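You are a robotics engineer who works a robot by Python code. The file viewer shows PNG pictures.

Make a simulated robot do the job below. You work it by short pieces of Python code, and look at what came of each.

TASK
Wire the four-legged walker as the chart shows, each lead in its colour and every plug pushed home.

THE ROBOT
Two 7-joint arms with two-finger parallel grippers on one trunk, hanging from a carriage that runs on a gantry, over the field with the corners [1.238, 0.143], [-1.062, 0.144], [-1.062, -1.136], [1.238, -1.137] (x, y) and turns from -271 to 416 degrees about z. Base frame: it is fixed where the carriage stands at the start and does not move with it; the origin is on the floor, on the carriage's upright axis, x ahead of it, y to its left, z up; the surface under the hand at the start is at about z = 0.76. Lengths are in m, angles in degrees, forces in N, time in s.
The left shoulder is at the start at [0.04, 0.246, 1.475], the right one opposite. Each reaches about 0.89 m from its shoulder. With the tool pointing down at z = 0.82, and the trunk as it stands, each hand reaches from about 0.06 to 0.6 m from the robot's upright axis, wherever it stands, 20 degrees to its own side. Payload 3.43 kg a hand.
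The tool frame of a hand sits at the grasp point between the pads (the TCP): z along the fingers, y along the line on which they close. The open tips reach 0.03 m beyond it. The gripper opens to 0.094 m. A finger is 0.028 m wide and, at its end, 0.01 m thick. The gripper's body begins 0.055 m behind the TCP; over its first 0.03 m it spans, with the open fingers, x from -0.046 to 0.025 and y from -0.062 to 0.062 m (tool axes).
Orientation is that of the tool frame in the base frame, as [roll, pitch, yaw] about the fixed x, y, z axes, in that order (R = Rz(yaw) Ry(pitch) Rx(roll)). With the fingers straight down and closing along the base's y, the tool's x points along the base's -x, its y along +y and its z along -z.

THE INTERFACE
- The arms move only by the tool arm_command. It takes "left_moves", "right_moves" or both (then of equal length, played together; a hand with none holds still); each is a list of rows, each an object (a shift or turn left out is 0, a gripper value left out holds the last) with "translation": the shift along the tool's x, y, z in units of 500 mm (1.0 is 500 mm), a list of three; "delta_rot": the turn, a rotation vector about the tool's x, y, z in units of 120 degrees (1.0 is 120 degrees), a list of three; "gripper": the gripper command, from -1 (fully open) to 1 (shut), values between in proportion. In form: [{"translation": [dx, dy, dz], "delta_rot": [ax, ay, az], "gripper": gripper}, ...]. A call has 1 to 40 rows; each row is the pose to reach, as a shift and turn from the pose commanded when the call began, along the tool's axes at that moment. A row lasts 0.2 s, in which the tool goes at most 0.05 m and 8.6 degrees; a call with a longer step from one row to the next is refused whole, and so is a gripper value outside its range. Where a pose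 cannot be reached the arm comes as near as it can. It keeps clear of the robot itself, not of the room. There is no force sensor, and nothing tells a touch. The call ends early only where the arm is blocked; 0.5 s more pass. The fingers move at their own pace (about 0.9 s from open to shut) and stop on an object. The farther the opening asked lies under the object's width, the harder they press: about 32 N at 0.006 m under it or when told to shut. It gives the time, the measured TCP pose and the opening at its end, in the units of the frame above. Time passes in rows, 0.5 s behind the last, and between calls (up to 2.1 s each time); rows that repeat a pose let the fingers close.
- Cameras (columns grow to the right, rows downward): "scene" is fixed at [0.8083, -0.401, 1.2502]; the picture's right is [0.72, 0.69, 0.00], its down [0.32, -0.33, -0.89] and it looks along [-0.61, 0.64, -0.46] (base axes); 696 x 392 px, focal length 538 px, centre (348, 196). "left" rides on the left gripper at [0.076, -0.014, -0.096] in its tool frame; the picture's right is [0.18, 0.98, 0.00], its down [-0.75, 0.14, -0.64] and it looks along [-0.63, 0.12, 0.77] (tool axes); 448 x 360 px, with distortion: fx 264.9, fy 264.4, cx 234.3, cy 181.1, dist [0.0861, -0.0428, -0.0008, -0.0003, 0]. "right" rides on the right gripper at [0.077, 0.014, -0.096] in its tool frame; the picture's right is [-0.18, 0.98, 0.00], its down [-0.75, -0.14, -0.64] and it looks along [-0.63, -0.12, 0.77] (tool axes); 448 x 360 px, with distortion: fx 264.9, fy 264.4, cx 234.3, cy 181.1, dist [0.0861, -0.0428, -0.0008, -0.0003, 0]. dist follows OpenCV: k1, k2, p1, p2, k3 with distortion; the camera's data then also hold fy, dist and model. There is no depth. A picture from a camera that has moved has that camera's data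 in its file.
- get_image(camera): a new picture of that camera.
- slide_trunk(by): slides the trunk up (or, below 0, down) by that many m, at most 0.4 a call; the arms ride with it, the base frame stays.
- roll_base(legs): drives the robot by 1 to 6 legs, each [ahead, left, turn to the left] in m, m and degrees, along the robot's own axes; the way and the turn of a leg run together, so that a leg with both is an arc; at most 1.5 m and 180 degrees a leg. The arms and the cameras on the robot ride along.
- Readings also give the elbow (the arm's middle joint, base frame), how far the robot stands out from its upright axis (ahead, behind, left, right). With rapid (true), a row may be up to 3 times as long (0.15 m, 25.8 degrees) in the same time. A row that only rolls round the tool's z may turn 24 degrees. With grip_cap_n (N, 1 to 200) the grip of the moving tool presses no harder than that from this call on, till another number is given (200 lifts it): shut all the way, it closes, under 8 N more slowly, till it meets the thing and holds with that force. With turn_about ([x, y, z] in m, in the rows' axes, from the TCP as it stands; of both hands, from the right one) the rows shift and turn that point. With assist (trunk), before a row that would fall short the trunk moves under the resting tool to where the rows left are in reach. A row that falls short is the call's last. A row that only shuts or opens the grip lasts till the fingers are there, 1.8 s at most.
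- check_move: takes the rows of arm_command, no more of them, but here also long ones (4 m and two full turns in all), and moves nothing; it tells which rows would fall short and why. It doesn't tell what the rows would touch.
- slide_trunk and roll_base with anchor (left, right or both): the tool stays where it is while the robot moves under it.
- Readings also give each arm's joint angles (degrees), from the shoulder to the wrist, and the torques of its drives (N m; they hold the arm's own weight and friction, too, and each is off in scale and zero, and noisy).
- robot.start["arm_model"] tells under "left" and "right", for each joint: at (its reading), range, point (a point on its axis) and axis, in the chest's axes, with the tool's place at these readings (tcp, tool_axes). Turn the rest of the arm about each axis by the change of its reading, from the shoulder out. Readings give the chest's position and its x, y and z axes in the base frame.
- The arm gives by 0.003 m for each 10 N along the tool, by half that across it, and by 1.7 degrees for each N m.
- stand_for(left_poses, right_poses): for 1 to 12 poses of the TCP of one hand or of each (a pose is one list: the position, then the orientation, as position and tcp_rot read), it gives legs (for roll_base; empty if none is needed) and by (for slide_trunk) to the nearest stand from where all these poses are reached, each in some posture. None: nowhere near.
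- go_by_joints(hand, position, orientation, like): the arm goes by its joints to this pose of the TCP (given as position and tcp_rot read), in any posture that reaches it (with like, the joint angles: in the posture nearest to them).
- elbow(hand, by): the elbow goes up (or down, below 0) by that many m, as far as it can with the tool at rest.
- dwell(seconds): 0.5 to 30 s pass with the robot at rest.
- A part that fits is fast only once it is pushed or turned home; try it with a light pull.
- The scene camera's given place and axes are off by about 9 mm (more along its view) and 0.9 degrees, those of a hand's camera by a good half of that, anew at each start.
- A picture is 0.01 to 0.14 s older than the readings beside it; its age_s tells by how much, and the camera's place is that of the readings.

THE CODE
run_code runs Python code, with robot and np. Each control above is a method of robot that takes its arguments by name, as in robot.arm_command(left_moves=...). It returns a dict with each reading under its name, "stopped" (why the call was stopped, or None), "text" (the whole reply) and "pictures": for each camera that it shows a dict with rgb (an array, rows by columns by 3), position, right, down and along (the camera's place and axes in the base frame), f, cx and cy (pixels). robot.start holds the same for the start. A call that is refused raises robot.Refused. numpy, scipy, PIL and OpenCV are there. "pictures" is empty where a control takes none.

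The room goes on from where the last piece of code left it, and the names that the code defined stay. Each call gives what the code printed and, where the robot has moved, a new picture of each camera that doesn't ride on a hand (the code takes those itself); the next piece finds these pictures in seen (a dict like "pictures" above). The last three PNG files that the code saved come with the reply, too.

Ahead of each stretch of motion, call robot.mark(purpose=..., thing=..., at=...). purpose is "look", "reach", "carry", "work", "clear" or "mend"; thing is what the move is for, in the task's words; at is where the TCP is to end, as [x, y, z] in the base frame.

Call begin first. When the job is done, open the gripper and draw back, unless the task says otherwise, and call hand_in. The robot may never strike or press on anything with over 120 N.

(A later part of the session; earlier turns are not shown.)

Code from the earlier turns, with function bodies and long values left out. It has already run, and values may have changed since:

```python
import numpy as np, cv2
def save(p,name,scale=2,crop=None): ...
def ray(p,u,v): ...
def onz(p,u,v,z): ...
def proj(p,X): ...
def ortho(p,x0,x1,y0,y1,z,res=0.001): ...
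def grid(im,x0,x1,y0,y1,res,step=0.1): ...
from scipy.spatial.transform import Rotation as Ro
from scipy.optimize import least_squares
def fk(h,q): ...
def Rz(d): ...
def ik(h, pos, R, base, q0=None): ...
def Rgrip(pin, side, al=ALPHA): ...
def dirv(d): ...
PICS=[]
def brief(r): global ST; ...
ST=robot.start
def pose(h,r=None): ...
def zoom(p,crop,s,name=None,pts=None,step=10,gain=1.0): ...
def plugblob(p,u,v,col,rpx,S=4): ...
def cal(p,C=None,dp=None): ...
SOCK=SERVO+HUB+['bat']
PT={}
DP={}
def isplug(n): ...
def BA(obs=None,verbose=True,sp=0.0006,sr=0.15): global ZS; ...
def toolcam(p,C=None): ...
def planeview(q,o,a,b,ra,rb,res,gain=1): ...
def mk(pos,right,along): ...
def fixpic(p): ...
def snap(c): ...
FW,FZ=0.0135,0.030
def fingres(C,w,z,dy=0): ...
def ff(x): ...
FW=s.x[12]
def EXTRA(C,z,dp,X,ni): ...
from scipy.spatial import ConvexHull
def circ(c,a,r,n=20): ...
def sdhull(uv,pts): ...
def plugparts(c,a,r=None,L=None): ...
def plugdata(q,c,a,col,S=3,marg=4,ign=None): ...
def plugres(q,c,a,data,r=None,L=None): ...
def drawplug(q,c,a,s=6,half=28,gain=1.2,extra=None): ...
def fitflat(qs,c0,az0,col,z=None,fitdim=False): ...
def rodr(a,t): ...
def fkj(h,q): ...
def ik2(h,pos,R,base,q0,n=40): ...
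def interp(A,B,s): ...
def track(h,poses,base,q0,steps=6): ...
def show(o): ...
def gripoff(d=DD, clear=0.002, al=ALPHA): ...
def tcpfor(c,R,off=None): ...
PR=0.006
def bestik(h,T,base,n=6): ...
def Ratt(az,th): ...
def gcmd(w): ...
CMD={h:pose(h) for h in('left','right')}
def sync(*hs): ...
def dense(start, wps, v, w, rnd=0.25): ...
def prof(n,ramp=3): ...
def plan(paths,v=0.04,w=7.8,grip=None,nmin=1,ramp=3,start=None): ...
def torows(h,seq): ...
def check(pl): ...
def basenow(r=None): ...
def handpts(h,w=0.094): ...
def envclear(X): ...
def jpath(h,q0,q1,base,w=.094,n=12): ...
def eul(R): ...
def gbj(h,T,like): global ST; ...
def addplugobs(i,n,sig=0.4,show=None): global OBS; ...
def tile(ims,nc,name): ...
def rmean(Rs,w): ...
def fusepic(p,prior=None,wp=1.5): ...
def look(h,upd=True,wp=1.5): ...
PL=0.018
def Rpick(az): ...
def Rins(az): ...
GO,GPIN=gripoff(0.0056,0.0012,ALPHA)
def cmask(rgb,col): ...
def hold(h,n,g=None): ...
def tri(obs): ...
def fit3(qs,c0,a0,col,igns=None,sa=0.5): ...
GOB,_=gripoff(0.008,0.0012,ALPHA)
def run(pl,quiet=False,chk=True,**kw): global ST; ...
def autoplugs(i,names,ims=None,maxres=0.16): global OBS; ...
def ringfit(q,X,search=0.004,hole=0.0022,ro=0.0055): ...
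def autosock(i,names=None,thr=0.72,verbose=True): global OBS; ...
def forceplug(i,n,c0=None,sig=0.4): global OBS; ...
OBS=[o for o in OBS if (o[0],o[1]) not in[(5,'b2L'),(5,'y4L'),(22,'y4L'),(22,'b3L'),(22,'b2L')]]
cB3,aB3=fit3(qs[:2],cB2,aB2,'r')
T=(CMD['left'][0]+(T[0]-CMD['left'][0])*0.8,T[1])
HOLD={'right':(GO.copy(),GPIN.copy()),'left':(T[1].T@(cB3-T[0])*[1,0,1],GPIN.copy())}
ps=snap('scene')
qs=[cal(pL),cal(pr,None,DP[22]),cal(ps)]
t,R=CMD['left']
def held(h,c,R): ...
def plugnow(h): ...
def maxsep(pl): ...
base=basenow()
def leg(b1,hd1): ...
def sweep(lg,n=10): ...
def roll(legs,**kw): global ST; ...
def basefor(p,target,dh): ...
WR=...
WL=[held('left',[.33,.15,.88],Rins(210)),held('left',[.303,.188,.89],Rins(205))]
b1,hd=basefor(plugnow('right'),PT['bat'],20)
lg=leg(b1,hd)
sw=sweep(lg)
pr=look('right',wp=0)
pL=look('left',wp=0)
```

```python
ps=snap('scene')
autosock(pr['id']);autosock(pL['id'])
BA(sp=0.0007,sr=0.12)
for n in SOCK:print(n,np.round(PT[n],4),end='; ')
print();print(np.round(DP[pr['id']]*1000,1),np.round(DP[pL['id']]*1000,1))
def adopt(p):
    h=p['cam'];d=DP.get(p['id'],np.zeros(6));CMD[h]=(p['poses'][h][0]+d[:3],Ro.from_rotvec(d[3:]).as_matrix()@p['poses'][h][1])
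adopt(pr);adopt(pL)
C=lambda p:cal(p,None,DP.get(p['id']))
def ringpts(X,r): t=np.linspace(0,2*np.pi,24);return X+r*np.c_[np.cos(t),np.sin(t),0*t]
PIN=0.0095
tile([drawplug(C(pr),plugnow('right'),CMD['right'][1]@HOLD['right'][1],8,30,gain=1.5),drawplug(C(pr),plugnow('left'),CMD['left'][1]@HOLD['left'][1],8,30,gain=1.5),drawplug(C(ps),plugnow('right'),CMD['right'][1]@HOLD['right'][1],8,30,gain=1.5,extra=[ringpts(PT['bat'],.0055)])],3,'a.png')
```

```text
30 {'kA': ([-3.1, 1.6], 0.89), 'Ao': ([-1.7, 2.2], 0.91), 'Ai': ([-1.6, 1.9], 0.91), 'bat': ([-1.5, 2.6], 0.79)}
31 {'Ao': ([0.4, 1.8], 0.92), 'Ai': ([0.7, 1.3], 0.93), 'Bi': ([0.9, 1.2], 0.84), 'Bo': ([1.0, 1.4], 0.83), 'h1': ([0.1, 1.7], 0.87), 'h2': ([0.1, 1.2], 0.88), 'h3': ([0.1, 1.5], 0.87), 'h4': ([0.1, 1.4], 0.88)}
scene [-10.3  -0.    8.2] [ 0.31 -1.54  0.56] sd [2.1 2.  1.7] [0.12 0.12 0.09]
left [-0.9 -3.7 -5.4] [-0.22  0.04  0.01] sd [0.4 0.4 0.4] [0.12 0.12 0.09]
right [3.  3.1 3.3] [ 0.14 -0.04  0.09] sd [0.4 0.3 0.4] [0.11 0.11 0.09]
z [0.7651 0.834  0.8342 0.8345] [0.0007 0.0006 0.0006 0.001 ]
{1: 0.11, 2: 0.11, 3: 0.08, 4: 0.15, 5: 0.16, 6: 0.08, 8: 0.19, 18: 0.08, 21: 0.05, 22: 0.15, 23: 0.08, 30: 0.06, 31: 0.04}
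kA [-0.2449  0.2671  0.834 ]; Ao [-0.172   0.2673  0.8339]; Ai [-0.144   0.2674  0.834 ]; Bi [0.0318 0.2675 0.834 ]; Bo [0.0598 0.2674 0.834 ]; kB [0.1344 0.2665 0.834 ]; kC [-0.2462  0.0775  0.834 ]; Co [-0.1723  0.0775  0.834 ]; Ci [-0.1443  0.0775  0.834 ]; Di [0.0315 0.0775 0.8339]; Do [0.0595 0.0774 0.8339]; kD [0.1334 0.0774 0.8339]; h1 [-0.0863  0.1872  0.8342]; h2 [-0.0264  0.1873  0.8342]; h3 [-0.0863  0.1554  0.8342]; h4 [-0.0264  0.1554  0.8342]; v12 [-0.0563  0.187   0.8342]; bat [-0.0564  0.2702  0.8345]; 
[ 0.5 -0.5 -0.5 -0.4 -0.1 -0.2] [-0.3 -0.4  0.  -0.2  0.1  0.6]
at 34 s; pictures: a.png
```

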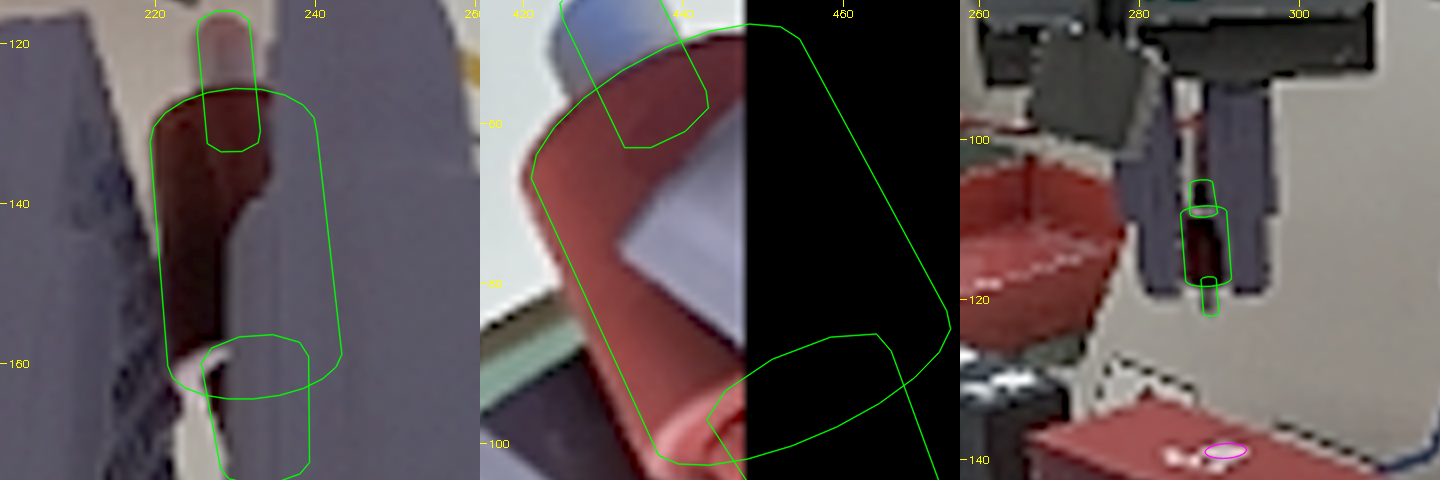

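```python
PT['bat'][2]=0.8342
def Rhold(h,az):
    # hand attitude that stands the held plug upright
    p=HOLD[h][1];al=np.degrees(np.arctan2(p[0],p[2]));return Rgrip([0,0,-1],dirv(az),al)
def over(h,s,az,gap): return held(h,PT[s]+[0,0,PL/2+gap],Rhold(h,az))  # gap: plug face above the socket top
pl=plan({'right':[over('right','bat',-40,PIN+.003)],'left':[held('left',[-.085,.178,.872],Rins(208))]},v=0.015,w=5,ramp=2);print(maxsep(pl));run(pl)
def both():
    a,b=look('left'),look('right')
    for p in(a,b):autosock(p['id'])
    return a,b
def localfit(p,names=None,sp=0.0006,sr=0.12):
    # pose correction of one picture from the socket rings
    ob=[o for o in OBS if o[0]==p['id'] and o[1] in SOCK]
    if not ob:return
    X=np.array([PT[o[1]] for o in ob]);uv=np.array([o[2:4] for o in ob])
    f=lambda d:np.r_[((proj(cal(p,None,d),X)-uv)/0.15).ravel(),d[:3]/sp,d[3:]/np.radians(sr)]
    s=least_squares(f,np.zeros(6),x_scale=.001,loss='soft_l1',f_scale=2);DP[p['id']]=s.x
    print(p['cam'],'n',len(ob),'shift mm',np.round(s.x[:3]*1000,1),'deg',np.round(np.degrees(s.x[3:]),2),'rms px %.2f'%(np.sqrt((s.fun[:-6]**2).mean())*.15))
pL,pr=both();ps=snap('scene')
for p in(pL,pr):localfit(p);adopt(p)
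def views(h,s,pics,name='a.png',sc=8,half=28,gain=1.5):
    c=plugnow(h);a=CMD[h][1]@HOLD[h][1];tip=c+a*(PL/2+PIN);print('tip-socket mm',np.round((tip-PT[s])*1000,1));ims=[]
    for p in pics:
        q=C(p);u,v=proj(q,(tip+PT[s])/2+[0,0,.004])[0];cr=(int(u-half),int(v-half),int(u-half)+2*half,int(v-half)+2*half)
        raw=zoom(q,cr,sc,gain=gain,step=10);im=raw.copy();tr=lambda uv:np.round(((uv-np.array(cr[:2])+.5)*sc-.5)*16).astype(np.int32)
        for x in[plugparts(c,a)[0],np.r_[circ(c+a*PL/2,a,.002,8),circ(tip,a,.002,8)]]:
            uv=proj(q,x);cv2.polylines(im,[tr(uv[ConvexHull(uv).vertices])],True,(0,255,0),1,cv2.LINE_AA,4)
        for x in(ringpts(PT[s],.0055),np.array([PT[s],PT[s]+[0,0,.02]])):cv2.polylines(im,[tr(proj(q,x))],True,(255,0,255),1,cv2.LINE_AA,4)
        ims.append(im)
    tile(ims,len(ims),name)
views('right','bat',[pr,pL,ps]);save(pL,'left.png',2)
```

```text
[0.099 0.098 0.098 0.098 0.098 0.098]
right [-0.0413  0.2567  0.8814] err mm [-0.6 -0.3  0.6] deg [-0.06 -0.21 -0.25] open 0.0107 q [  0  -6 -17  79  -2 -54 -13] elb [ 0.25 -0.08  1.14]
left [-0.1018  0.1704  0.8967] err mm [-0.6  1.  -0.2] deg [-0.08 -0.04  0.15] open 0.011 q [ 30  26 -62  79 -49 -24  27] elb [-0.34 -0.13  1.21]
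t 36.0 rows 6
33 {'Ai': ([0.3, -0.5], 0.9), 'Di': ([-0.5, -0.6], 0.87), 'Do': ([-0.6, -0.5], 0.86), 'kD': ([-1.4, -0.7], 0.75), 'h1': ([0.1, -0.7], 0.86), 'h2': ([0.2, -1.4], 0.74), 'h3': ([-0.0, -0.8], 0.88), 'h4': ([-0.2, -0.9], 0.89)}
34 {'kA': ([-0.4, -0.4], 0.82), 'Ao': ([-0.1, -0.2], 0.87), 'Ai': ([-0.1, -0.2], 0.89)}
left n 8 shift mm [-0.3  0.7  0.1] deg [-0.05 -0.07  0.02] rms px 0.20
right n 3 shift mm [-0.1  0.2 -0. ] deg [ 0.01 -0.02 -0.07] rms px 0.05
tip-socket mm [-0.4 -0.1  3.7]
at 36 s; pictures: scene, a.png, left.png
```

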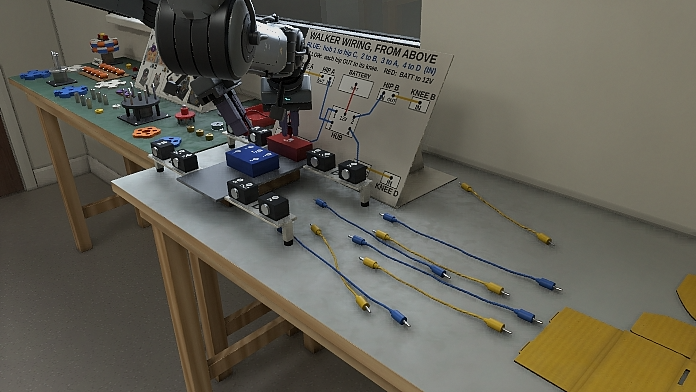

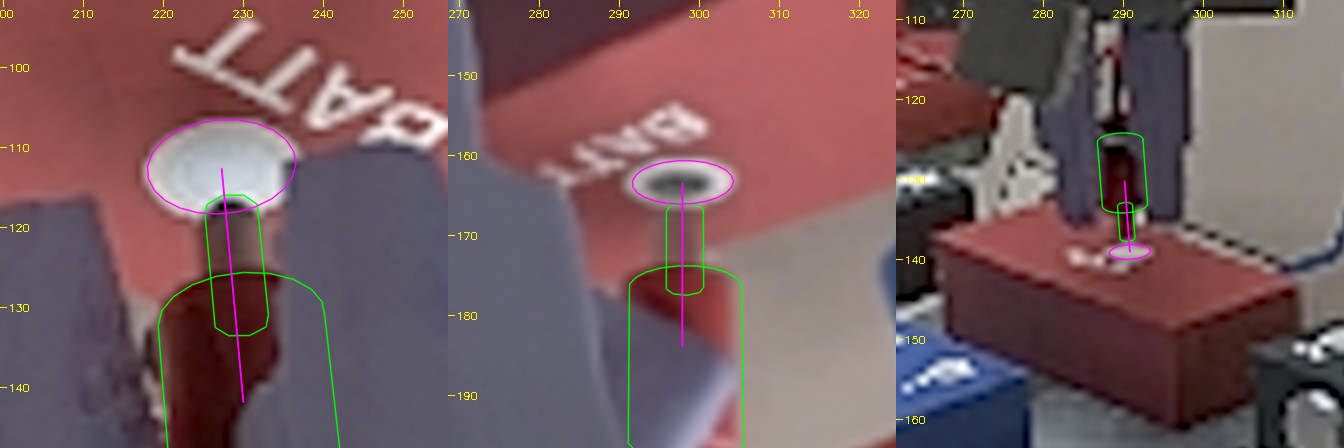

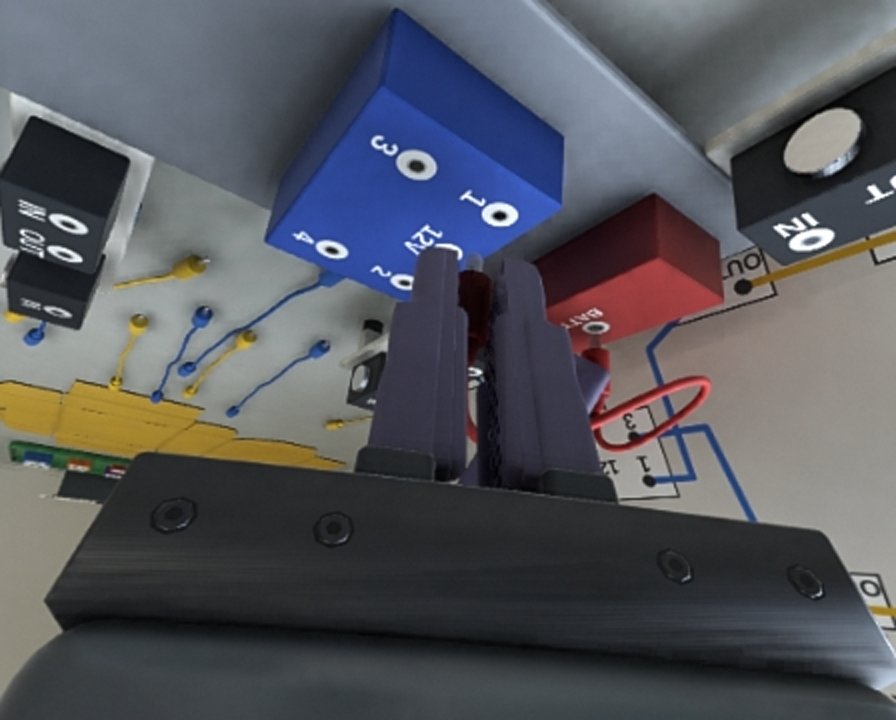

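```python
robot.mark(purpose='work',thing='press red plug into BATT',at=over('right','bat',-40,0)[0].tolist())
def jt(h): return np.array(ST[h+'_joint torques'])
def wrench(h,tau0):
    q=np.array(ST[h+'_joint angles']);J=fkj(h,q)[3];F=np.linalg.lstsq(J[:3].T,jt(h)-tau0,rcond=None)[0];return np.round(Rz(basenow()[3])@F,1)
tau0=jt('right')
T=over('right','bat',-40,-0.001)
pl=plan({'right':[over('right','bat',-40,PIN+.001),T]},v=0.003,ramp=1.5);run(pl)
print('force',wrench('right',tau0),jt('right')-tau0)
pr=look('right',upd=False,wp=0);pL=look('left');ps=snap('scene')
for p in(pL,pr):autosock(p['id']);localfit(p)
def actual(p):
    h=p['cam'];d=DP.get(p['id'],np.zeros(6));t,R=p['poses'][h];R=Ro.from_rotvec(d[3:]).as_matrix()@R;return t+d[:3]+R@HOLD[h][0]
print('face above top mm',np.round((actual(pr)-PT['bat']-[0,0,PL/2])*1000,1))
views('right','bat',[pr,pL,ps])
```

```text
right [-0.0394  0.2575  0.869 ] err mm [1.3 0.5 1.7] deg [0.39 0.33 0.35] open 0.0107 q [  0  -6 -17  76  -3 -51 -13] elb [ 0.24 -0.07  1.14]
t 37.8 rows 7
force [-2.7  3.6 -9.2] [-1.39  1.05  0.41 -2.81  0.28 -0.26 -0.02]
37 {'Ai': ([-0.1, -0.4], 0.9), 'Di': ([-0.5, -0.1], 0.87), 'Do': ([-0.5, -0.0], 0.86), 'kD': ([-0.8, -0.1], 0.75), 'h1': ([-0.3, -0.2], 0.86), 'h2': ([-0.1, -0.8], 0.77), 'h3': ([-0.4, -0.3], 0.88), 'h4': ([-0.4, -0.4], 0.89)}
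left n 8 shift mm [0.  0.2 0.2] deg [-0.02 -0.   -0.01] rms px 0.19
36 {'kA': ([3.6, -0.6], 0.79), 'Ao': ([2.9, -0.8], 0.83), 'Ai': ([2.3, -0.6], 0.85)}
right n 3 shift mm [-0.4 -0.3  0.8] deg [-0.    0.05  0.04] rms px 0.05
face above top mm [-0.3  0.1  1.1]
tip-socket mm [  0.    0.  -10.5]
at 38 s; pictures: scene, a.png
```

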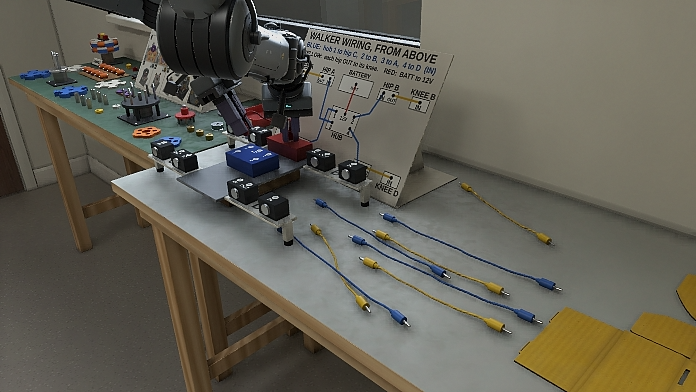

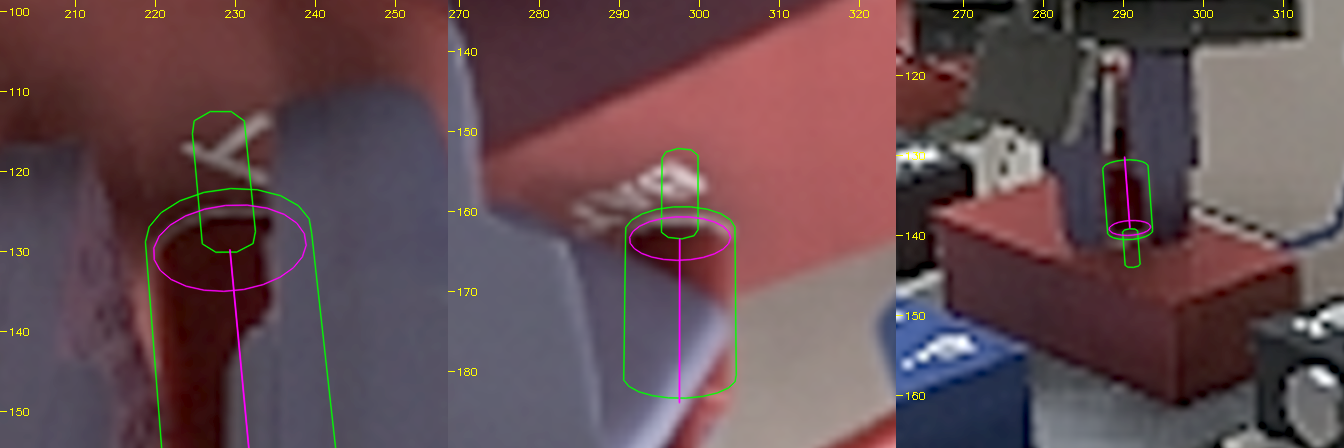

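```python
T=over('right','bat',-40,-0.0035)
run({'right':[(T[0],T[1],None)]})
print('force',wrench('right',tau0),jt('right')-tau0)
pr=look('right',upd=False,wp=0);pL=look('left');ps=snap('scene')
for p in(pL,pr):autosock(p['id'],verbose=False);localfit(p)
print('face above top mm',np.round((actual(pr)-PT['bat']-[0,0,PL/2])*1000,1))
def seat(s,pics,name='a.png',sc=10,half=20,gain=1.6):
    ims=[]
    for p in pics:
        q=C(p);u,v=proj(q,PT[s]+[0,0,.004])[0];cr=(int(u-half),int(v-half),int(u-half)+2*half,int(v-half)+2*half)
        im=zoom(q,cr,sc,gain=gain,step=10);tr=lambda uv:np.round(((uv-np.array(cr[:2])+.5)*sc-.5)*16).astype(np.int32)
        for x in tr(proj(q,ringpts(PT[s],PR))):cv2.circle(im,tuple(x),16,(0,255,0),-1,cv2.LINE_AA,4)
        ims.append(im)
    tile(ims,len(ims),name)
seat('bat',[pr,pL,ps])
```

```text
right [-0.0405  0.2553  0.8686] err mm [ 0.2 -1.7  3.8] deg [0.39 0.33 0.35] open 0.0107 q [  0  -6 -17  76  -3 -51 -13] elb [ 0.24 -0.07  1.14]
t 38.3 rows 1
force [ -3.4   4.9 -12.9] [-2.18  1.47  1.05 -3.98  0.22 -0.28  0.01]
left n 8 shift mm [0.1 0.2 0.4] deg [-0.03  0.01 -0.05] rms px 0.18
right n 4 shift mm [ 2.5 -0.2  0.8] deg [-0.01 -0.05 -0.35] rms px 0.08
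face above top mm [ 1.5 -1.5  1.4]
at 38 s; pictures: scene, a.png
```

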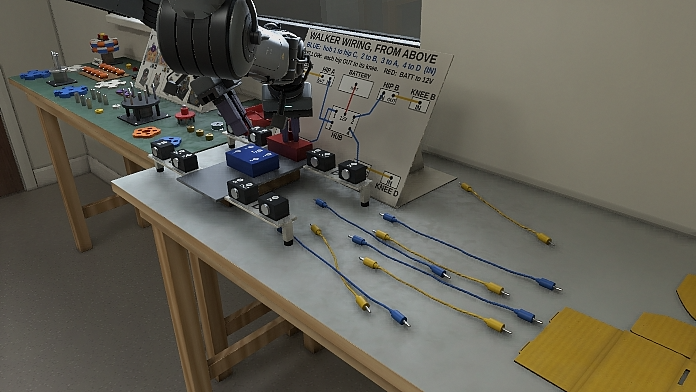

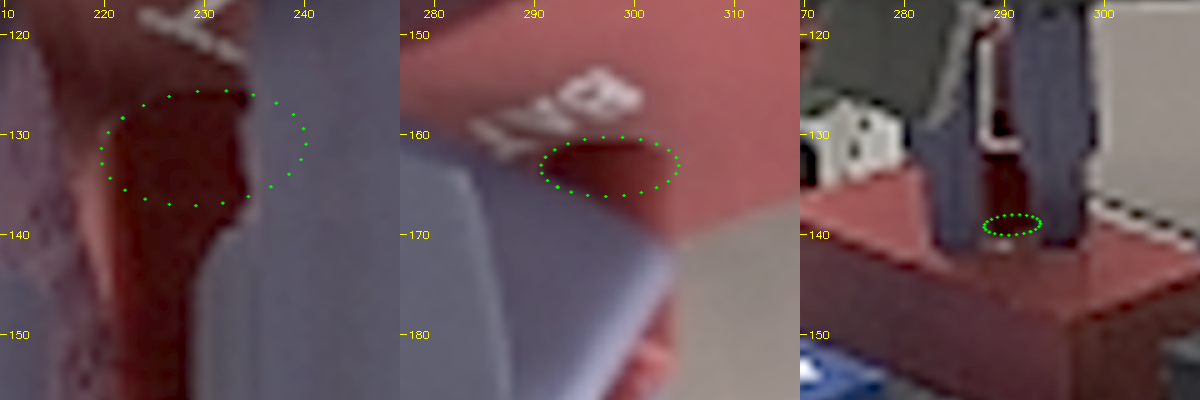

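```python
robot.mark(purpose='work',thing='light pull on red plug in BATT',at=over('right','bat',-40,0)[0].tolist())
T=over('right','bat',-40,0.0013)
run({'right':[over('right','bat',-40,-0.001)+(None,),T+(None,)]})
print('force',wrench('right',tau0),jt('right')-tau0)
pr=look('right',upd=False,wp=0);pL=look('left');ps=snap('scene')
for p in(pL,pr):autosock(p['id'],['kA','Ao','Ai','h1','h3','h4','Di','Do'],verbose=False);localfit(p)
print('face above top mm',np.round((actual(pr)-PT['bat']-[0,0,PL/2])*1000,1))
seat('bat',[pr,pL,ps])
```

```text
right [-0.0406  0.2554  0.8687] err mm [ 0.1 -1.6 -0.9] deg [0.26 0.17 0.25] open 0.0107 q [  0  -6 -17  76  -2 -51 -13] elb [ 0.24 -0.07  1.14]
t 39.0 rows 2
force [ 1.4 -0.6  0.9] [-0.11  0.86 -0.19  0.02  0.03 -0.25  0.01]
left n 6 shift mm [0.1 0.2 0.4] deg [-0.04  0.01 -0.06] rms px 0.08
right n 4 shift mm [ 1.1 -0.1  1.2] deg [ 0.01 -0.   -0.3 ] rms px 0.06
face above top mm [ 1.3 -1.4  1.2]
at 39 s; pictures: scene, a.png
```

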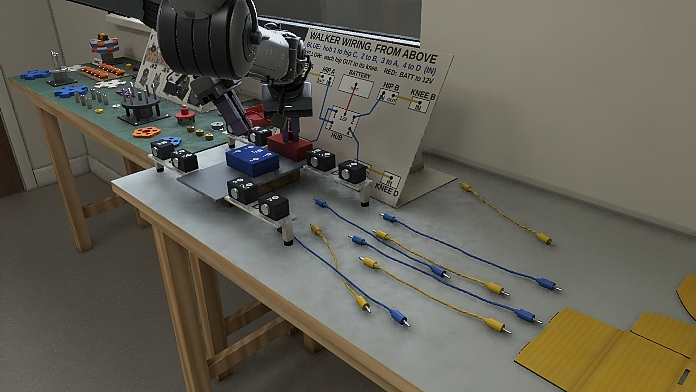

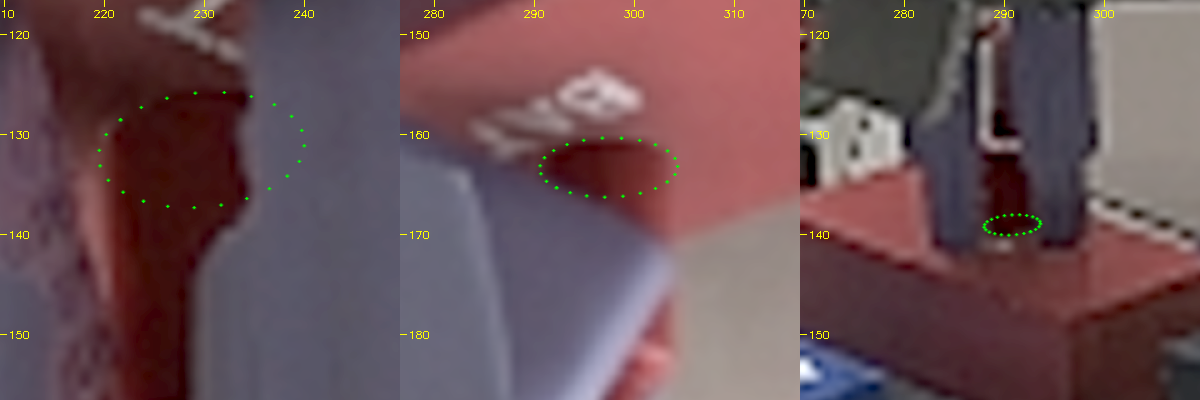

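```python
T=over('right','bat',-40,0.0027)
run({'right':[T+(None,)]})
print('force',wrench('right',tau0),jt('right')-tau0)
pr=look('right',upd=False,wp=0);pL=look('left');ps=snap('scene')
for p in(pL,pr):autosock(p['id'],['kA','Ao','Ai','h1','h3','h4','Di','Do'],verbose=False);localfit(p)
print('face above top mm',np.round((actual(pr)-PT['bat']-[0,0,PL/2])*1000,1))
seat('bat',[pr,pL,ps])
```

```text
right [-0.0406  0.2556  0.8688] err mm [ 0.1 -1.4 -2.2] deg [-0.    0.13  0.25] open 0.0107 q [  1  -6 -17  76  -3 -51 -13] elb [ 0.24 -0.08  1.14]
t 39.5 rows 1
force [-1.3  3.4 -0.8] [2.05 0.27 0.23 0.6  0.33 0.19 0.02]
left n 6 shift mm [0.1 0.1 0.4] deg [-0.05  0.02 -0.06] rms px 0.07
right n 3 shift mm [ 0.2  0.2 -0.2] deg [ 0.    0.02 -0.07] rms px 0.08
face above top mm [-0.1 -0.2  0.5]
at 40 s; pictures: scene, a.png
```

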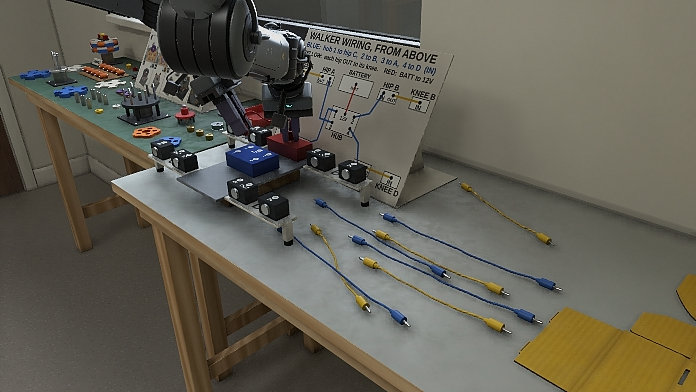

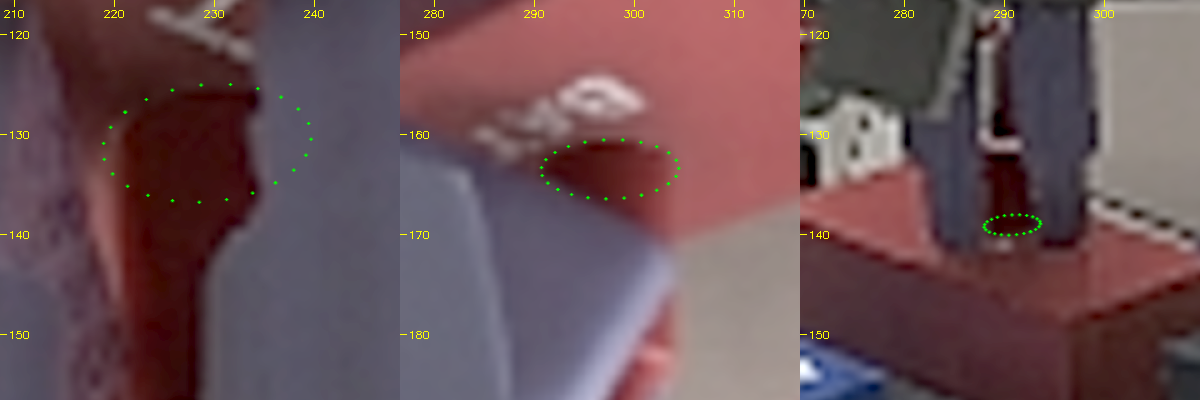

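```python
def tipat(X,az,al=None): R=Rins(az);return tcpfor(np.array(X)+[0,0,PL/2],R,GOB)
view=tipat(PT['v12']+dirv(-45)*.08+[0,0,.03],-45)
robot.mark(purpose='clear',thing='red plug in BATT',at=view[0].tolist())
T=over('right','bat',-40,0.0007)
run({'right':[T+(None,),T+(gcmd(0.022),)]},quiet=True)
w1=(T[0]+dirv(-40)*.03+[0,0,.018],T[1])
robot.mark(purpose='carry',thing='red plug to 12V',at=over('left','v12',212,0)[0].tolist())
pl=plan({'right':[w1,view],'left':[held('left',[-.075,.182,.868],Rins(209)),over('left','v12',212,PIN+.004)]},v=0.02,grip={'right':lambda f:gcmd(0.022 if f<.4 else .05)},ramp=2);run(pl)
pL,pr=both();ps=snap('scene')
for p in(pL,pr):localfit(p);adopt(p)
views('left','v12',[pL,pr,ps]);save(pr,'right.png',2)
```

```text
right [0.0149 0.1175 0.8974] err mm [ 1.8 -0.1 -0.9] deg [0.08 0.2  0.35] open 0.0497 q [-23   2 -28 102  14 -52 -14] elb [ 0.33 -0.19  1.15]
left [-0.0691  0.1756  0.8826] err mm [ 2.7 -1.7  1. ] deg [ 0.02  0.13 -0.45] open 0.011 q [ 28  22 -63  77 -45 -28  28] elb [-0.32 -0.13  1.2 ]
t 42.9 rows 10
48 {'h1': ([-0.5, -0.6], 0.89), 'h3': ([-0.4, -0.5], 0.88), 'h4': ([-0.6, -0.3], 0.89)}
49 {'Bi': ([-1.9, -0.2], 0.83), 'Bo': ([-2.0, 0.2], 0.87), 'h2': ([-1.1, -0.1], 0.86), 'h4': ([-1.1, 0.1], 0.91)}
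left n 3 shift mm [0.2 0.2 0.4] deg [ 0.01  0.04 -0.12] rms px 0.05
right n 4 shift mm [ 1.3 -0.8  0.5] deg [-0.01  0.01 -0.28] rms px 0.08
tip-socket mm [ 1.1 -0.9  4.8]
at 43 s; pictures: scene, a.png, right.png
```

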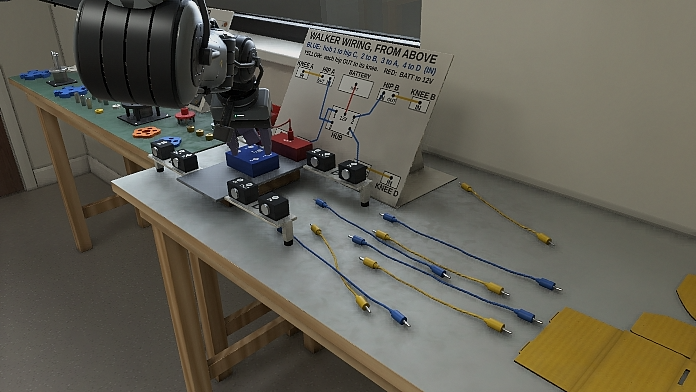

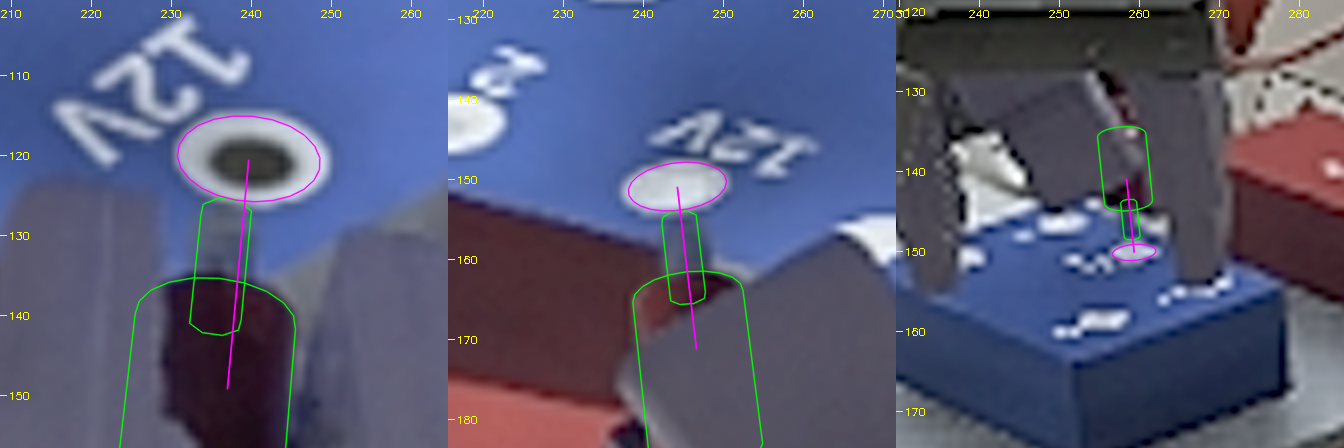

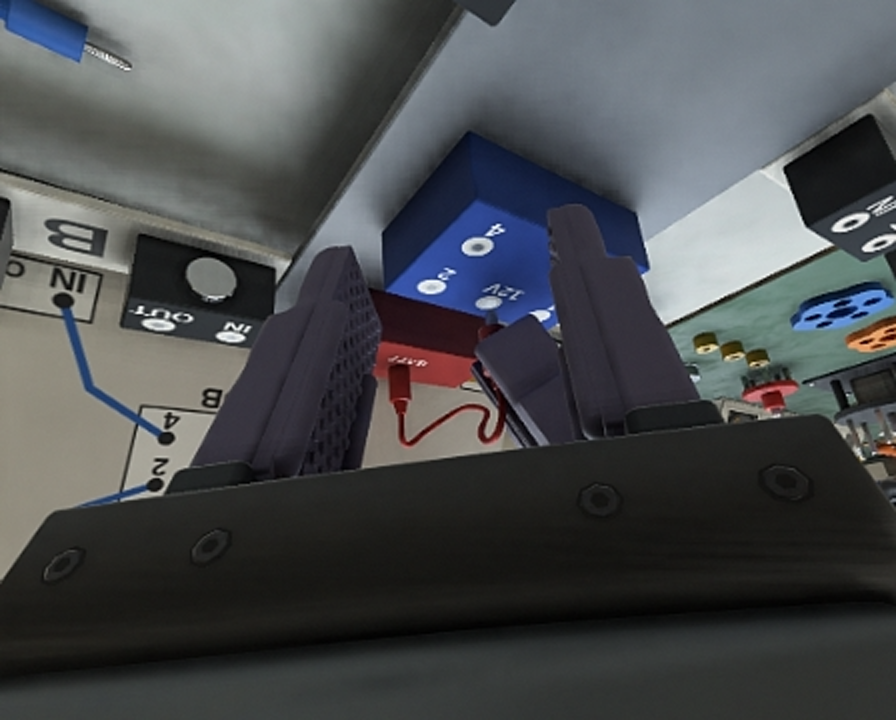

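```python
def press(h,s,az,depth,off=np.zeros(3),pics=True):
    global tau0
    robot.mark(purpose='work',thing='press plug into '+NAME.get(s,s),at=over(h,s,az,0)[0].tolist())
    tau0=jt(h);O=lambda g:(over(h,s,az,g)[0]+off,over(h,s,az,g)[1])
    seq=[O(PIN+.002)+(None,),O(PIN+.001)+(None,)]+[O(g)+(None,) for g in np.linspace(PIN+.001,-depth,7)[1:]]
    run({h:seq});report(h,s)
def report(h,s,name='a.png'):
    global pL,pr,ps
    print('force',wrench(h,tau0),'dtau',np.round(jt(h)-tau0,2))
    o='left' if h=='right' else 'right';a=look(h,upd=False,wp=0);b=look(o);ps=snap('scene')
    for p in(a,b):autosock(p['id'],[n for n in SOCK if n not in USED and n!=s],verbose=False);localfit(p)
    print('face above top mm',np.round((actual(a)-PT[s]-[0,0,PL/2])*1000,1));seat(s,[a,b,ps],name)
    pL,pr=(a,b) if h=='left' else (b,a)
def pull(h,s,az,g,off=np.zeros(3)):
    robot.mark(purpose='work',thing='light pull on plug in '+NAME.get(s,s),at=over(h,s,az,0)[0].tolist())
    O=lambda g:(over(h,s,az,g)[0]+off,over(h,s,az,g)[1])
    run({h:[O(g-.003)+(None,),O(g)+(None,)]});report(h,s,'b.png')
NAME=dict(v12='12V',bat='BATT',h1='hub 1',h2='hub 2',h3='hub 3',h4='hub 4',**{l+'i':'hip %s IN'%l for l in 'ABCD'},**{l+'o':'hip %s OUT'%l for l in 'ABCD'},**{'k'+l:'knee %s IN'%l for l in 'ABCD'})
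USED={'bat'}
press('left','v12',212,0.0037)
```

```text
left [-0.0711  0.1772  0.8686] err mm [ 0.7 -0.1  4.2] deg [ 0.13 -0.04 -0.05] open 0.011 q [ 28  21 -64  74 -43 -26  26] elb [-0.31 -0.13  1.19]
t 44.6 rows 8
force [  3.1   6.1 -14. ] dtau [-2.1  -0.27 -1.78 -3.24  0.17 -0.66  0.05]
left n 3 shift mm [-0.3  0.8 -0.1] deg [-0.03 -0.05  0.01] rms px 0.05
right n 4 shift mm [ 0.6 -0.7  0.2] deg [-0.03  0.02 -0.17] rms px 0.07
face above top mm [0.5 0.6 0.3]
at 45 s; pictures: scene, a.png
```

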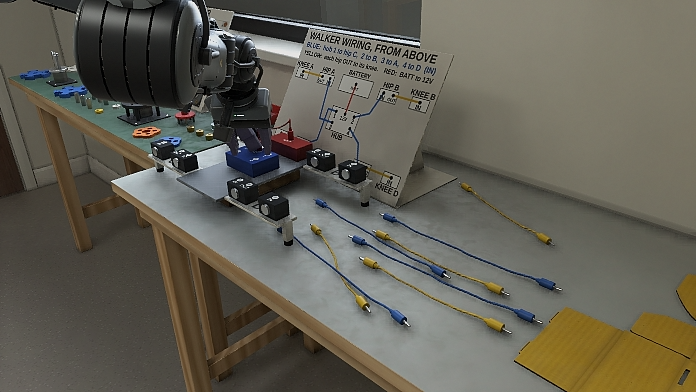

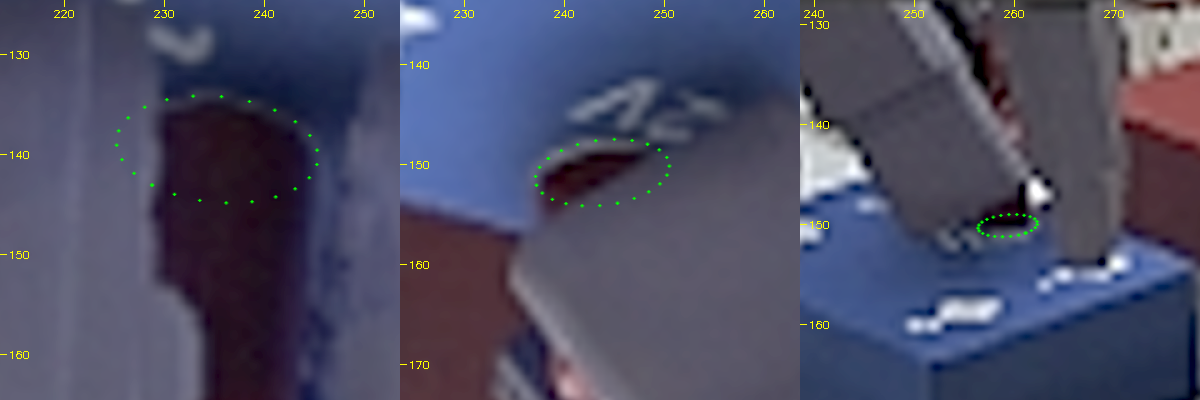

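```python
T=over('left','v12',212,-0.0057);run({'left':[T+(None,)]});report('left','v12')
q=C(pr);t,R=pL['poses']['left'];d=DP[pL['id']];t=t+d[:3]
X=np.array([[FW,s*y,FZ] for s in(-1,1) for y in(.0055,.015)])@R.T+t;print(np.round(X[:,2]-PT['v12'][2],4));zoom(pr,(225,125,285,175),14,'b.png',pts=proj(q,X),gain=1.8)
```

```text
left [-0.0711  0.1772  0.8686] err mm [ 0.7 -0.1  6.2] deg [ 0.05 -0.08 -0.1 ] open 0.011 q [ 28  21 -64  74 -43 -26  26] elb [-0.31 -0.13  1.19]
t 45.1 rows 1
force [  1.7   5.3 -19.2] dtau [-4.72  2.14 -2.6  -5.19  0.42 -1.06 -0.09]
left n 3 shift mm [-0.2  0.9 -0.1] deg [-0.02 -0.01  0.01] rms px 0.04
right n 4 shift mm [ 0.8 -1.   0.3] deg [-0.05  0.02 -0.25] rms px 0.08
face above top mm [0.5 0.6 0.2]
[0.0012 0.0012 0.0012 0.0012]
at 45 s; pictures: scene, a.png, b.png
```

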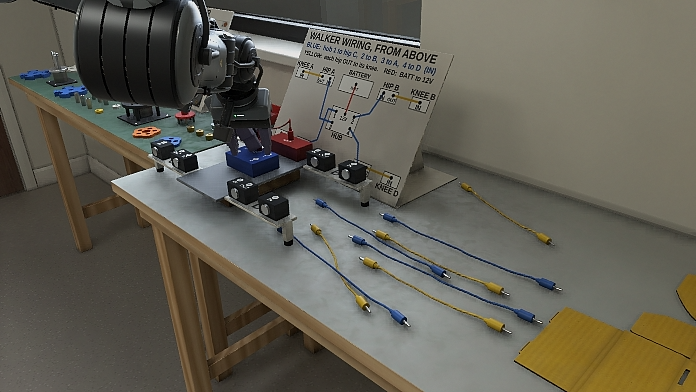

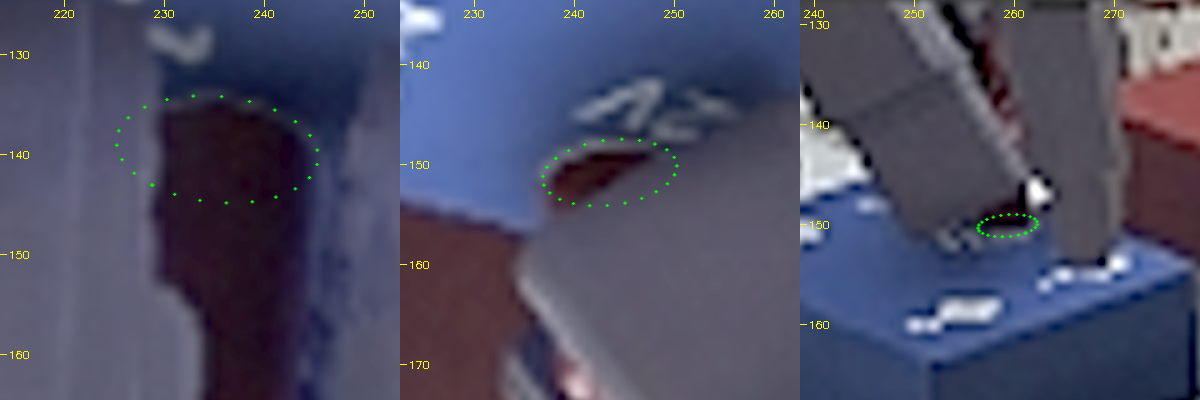

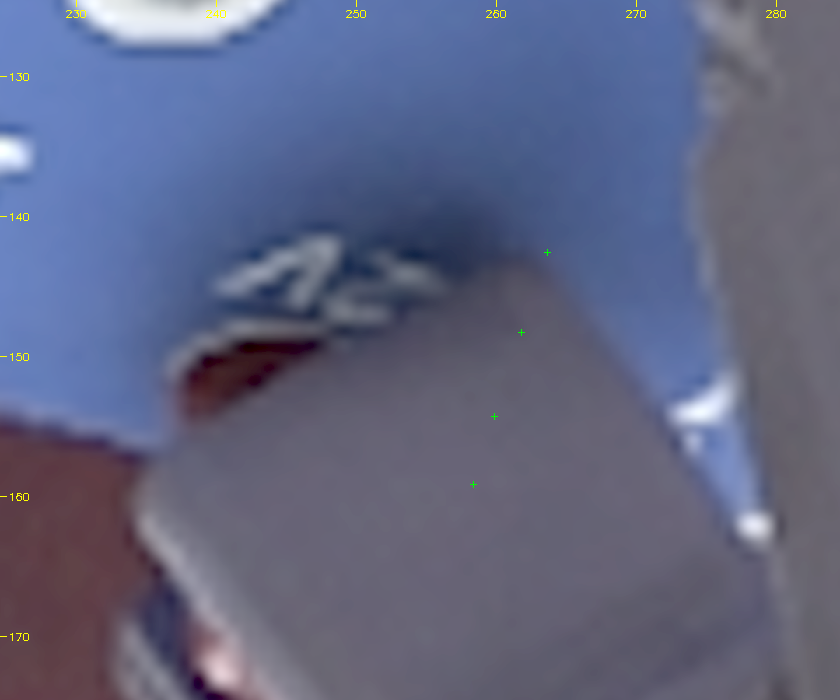

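```python
pull('left','v12',212,0.0025)
```

```text
left [-0.0709  0.1772  0.8687] err mm [ 0.9 -0.1 -1.9] deg [-0.03  0.22  0.15] open 0.011 q [ 28  21 -64  74 -43 -27  26] elb [-0.31 -0.13  1.19]
t 45.8 rows 2
force [ 2.4  0.9 -0. ] dtau [-0.06 -1.87  0.04  0.88  0.03  0.21  0.06]
left n 3 shift mm [-0.3  1.1 -0.3] deg [-0.01 -0.04 -0.02] rms px 0.06
right n 4 shift mm [ 0.9 -1.2  0.6] deg [-0.03  0.01 -0.33] rms px 0.07
face above top mm [0.4 0.6 0.3]
at 46 s; pictures: scene, b.png
```

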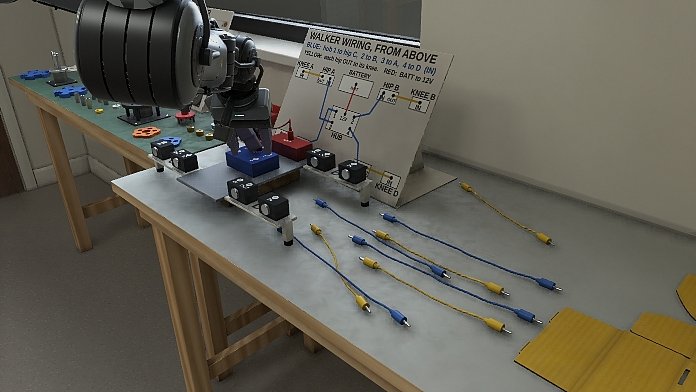

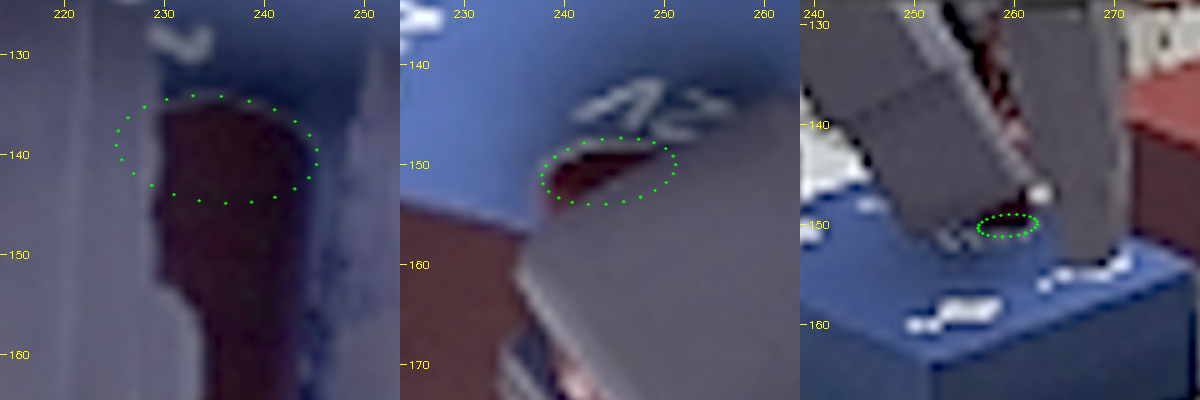

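```python
WT=np.array([1.,1.,.35,.3,.12,.08,.08])
def wrench(h,tau0):
    q=np.array(ST[h+'_joint angles']);t,R,pts,J=fkj(h,q);r=R@HOLD[h][0];Jp=J[:3]+np.cross(J[3:].T,r).T
    A=np.r_[Jp.T/WT[:,None],np.diag([1/4,1/4,1/100])];F=np.linalg.lstsq(A,np.r_[(jt(h)-tau0)/WT,0,0,0],rcond=None)[0];return np.round(Rz(basenow()[3])@F,1)
print(wrench('left',tau0))
def avgpic(c,p,n=6):
    q=dict(p);q['rgb']=np.mean([robot.get_image(camera=c)['pictures'][c]['rgb'] for _ in range(n)],0).astype(np.uint8);return q
pa=avgpic('right',pr)
seat('bat',[pa,ps],'a.png',14,20);seat('v12',[pa,PICS[49]],'b.png',14,20)
```

```text
[ 0.8 -0.   1.1]
at 46 s; pictures: a.png, b.png
```

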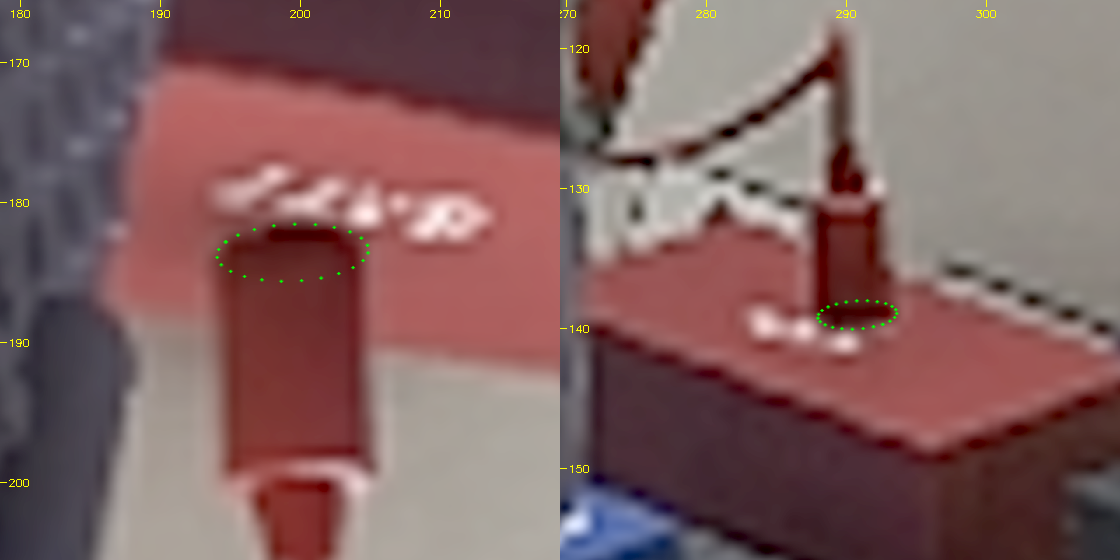

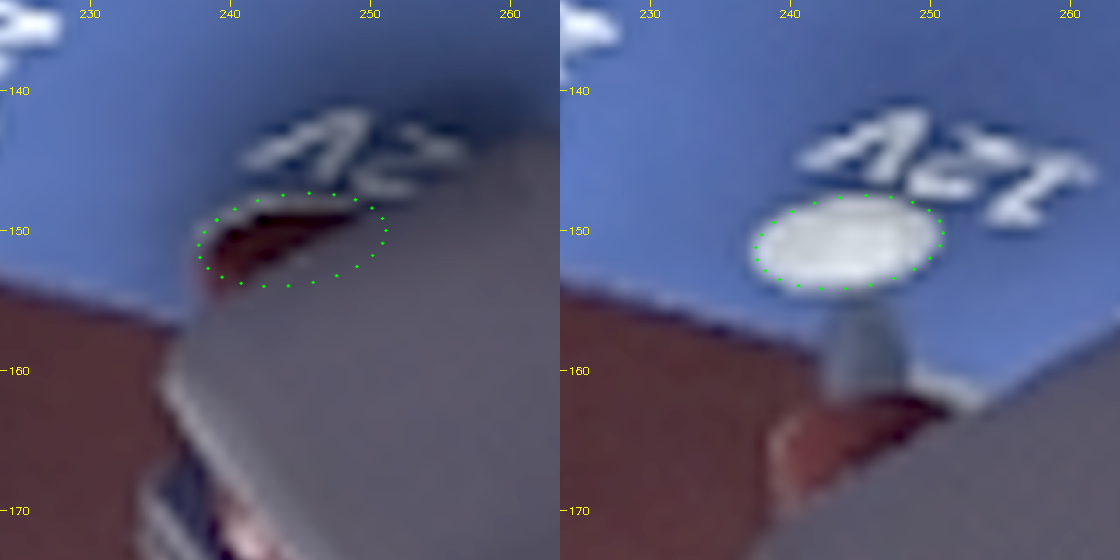

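```python
robot.mark(purpose='mend',thing='red plug in 12V, 1 mm short of home',at=over('left','v12',212,0.002)[0].tolist())
T=CMD['left']   # the pull pose is already 2.2 mm above the neutral one
run({'left':[T+(gcmd(0.018),),T+(gcmd(0.018),),T+(1.0,)]})
tau0=jt('left')
HOLD['left']=(HOLD['left'][0]+HOLD['left'][1]*0.0015,HOLD['left'][1])
run({'left':[over('left','v12',212,g)+(None,) for g in(-.002,-.005)]});report('left','v12')
```

```text
left [-0.0687  0.179   0.8686] err mm [ 3.1  1.7 -2. ] deg [0.02 0.13 0.15] open 0.011 q [ 28  21 -64  74 -43 -27  26] elb [-0.31 -0.13  1.19]
t 47.0 rows 3
left [-0.0692  0.1786  0.8672] err mm [2.6 1.3 2.6] deg [ 0.03 -0.22 -0.15] open 0.011 q [ 28  21 -64  74 -43 -26  26] elb [-0.31 -0.13  1.19]
t 47.7 rows 2
force [  0.8   3.1 -10.5] dtau [-1.87  1.2  -1.32 -3.36  0.15 -0.77 -0.03]
left n 3 shift mm [-0.5  1.1  1. ] deg [ 0.   -0.01  0.01] rms px 0.03
right n 4 shift mm [ 0.8 -1.4  0.8] deg [-0.02  0.02 -0.34] rms px 0.07
face above top mm [ 1.5  1.4 -0.5]
at 48 s; pictures: scene, a.png
```

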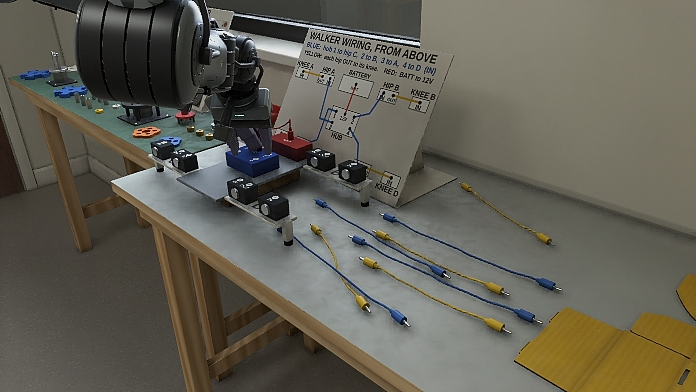

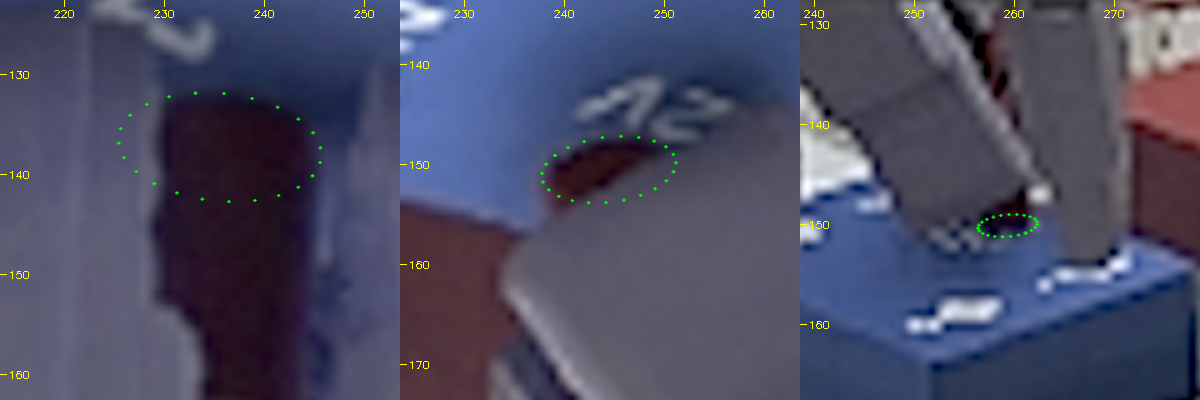

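```python
pull('left','v12',212,0.0018);USED.add('v12')
```

```text
left [-0.0691  0.1783  0.8673] err mm [ 2.7  1.  -4.1] deg [ 0.08 -0.3   0.15] open 0.011 q [ 28  21 -64  74 -43 -26  26] elb [-0.31 -0.13  1.19]
t 48.6 rows 2
force [-2.8 -4.6  8. ] dtau [ 1.24 -0.49  0.92  1.2  -0.72  0.15  0.03]
left n 3 shift mm [-0.3  0.5  0.6] deg [ 0.02  0.09 -0.03] rms px 0.06
right n 4 shift mm [ 1.  -0.7  1.2] deg [-0.02  0.03 -0.39] rms px 0.07
face above top mm [ 1.6  1.3 -0.5]
at 49 s; pictures: scene, b.png
```

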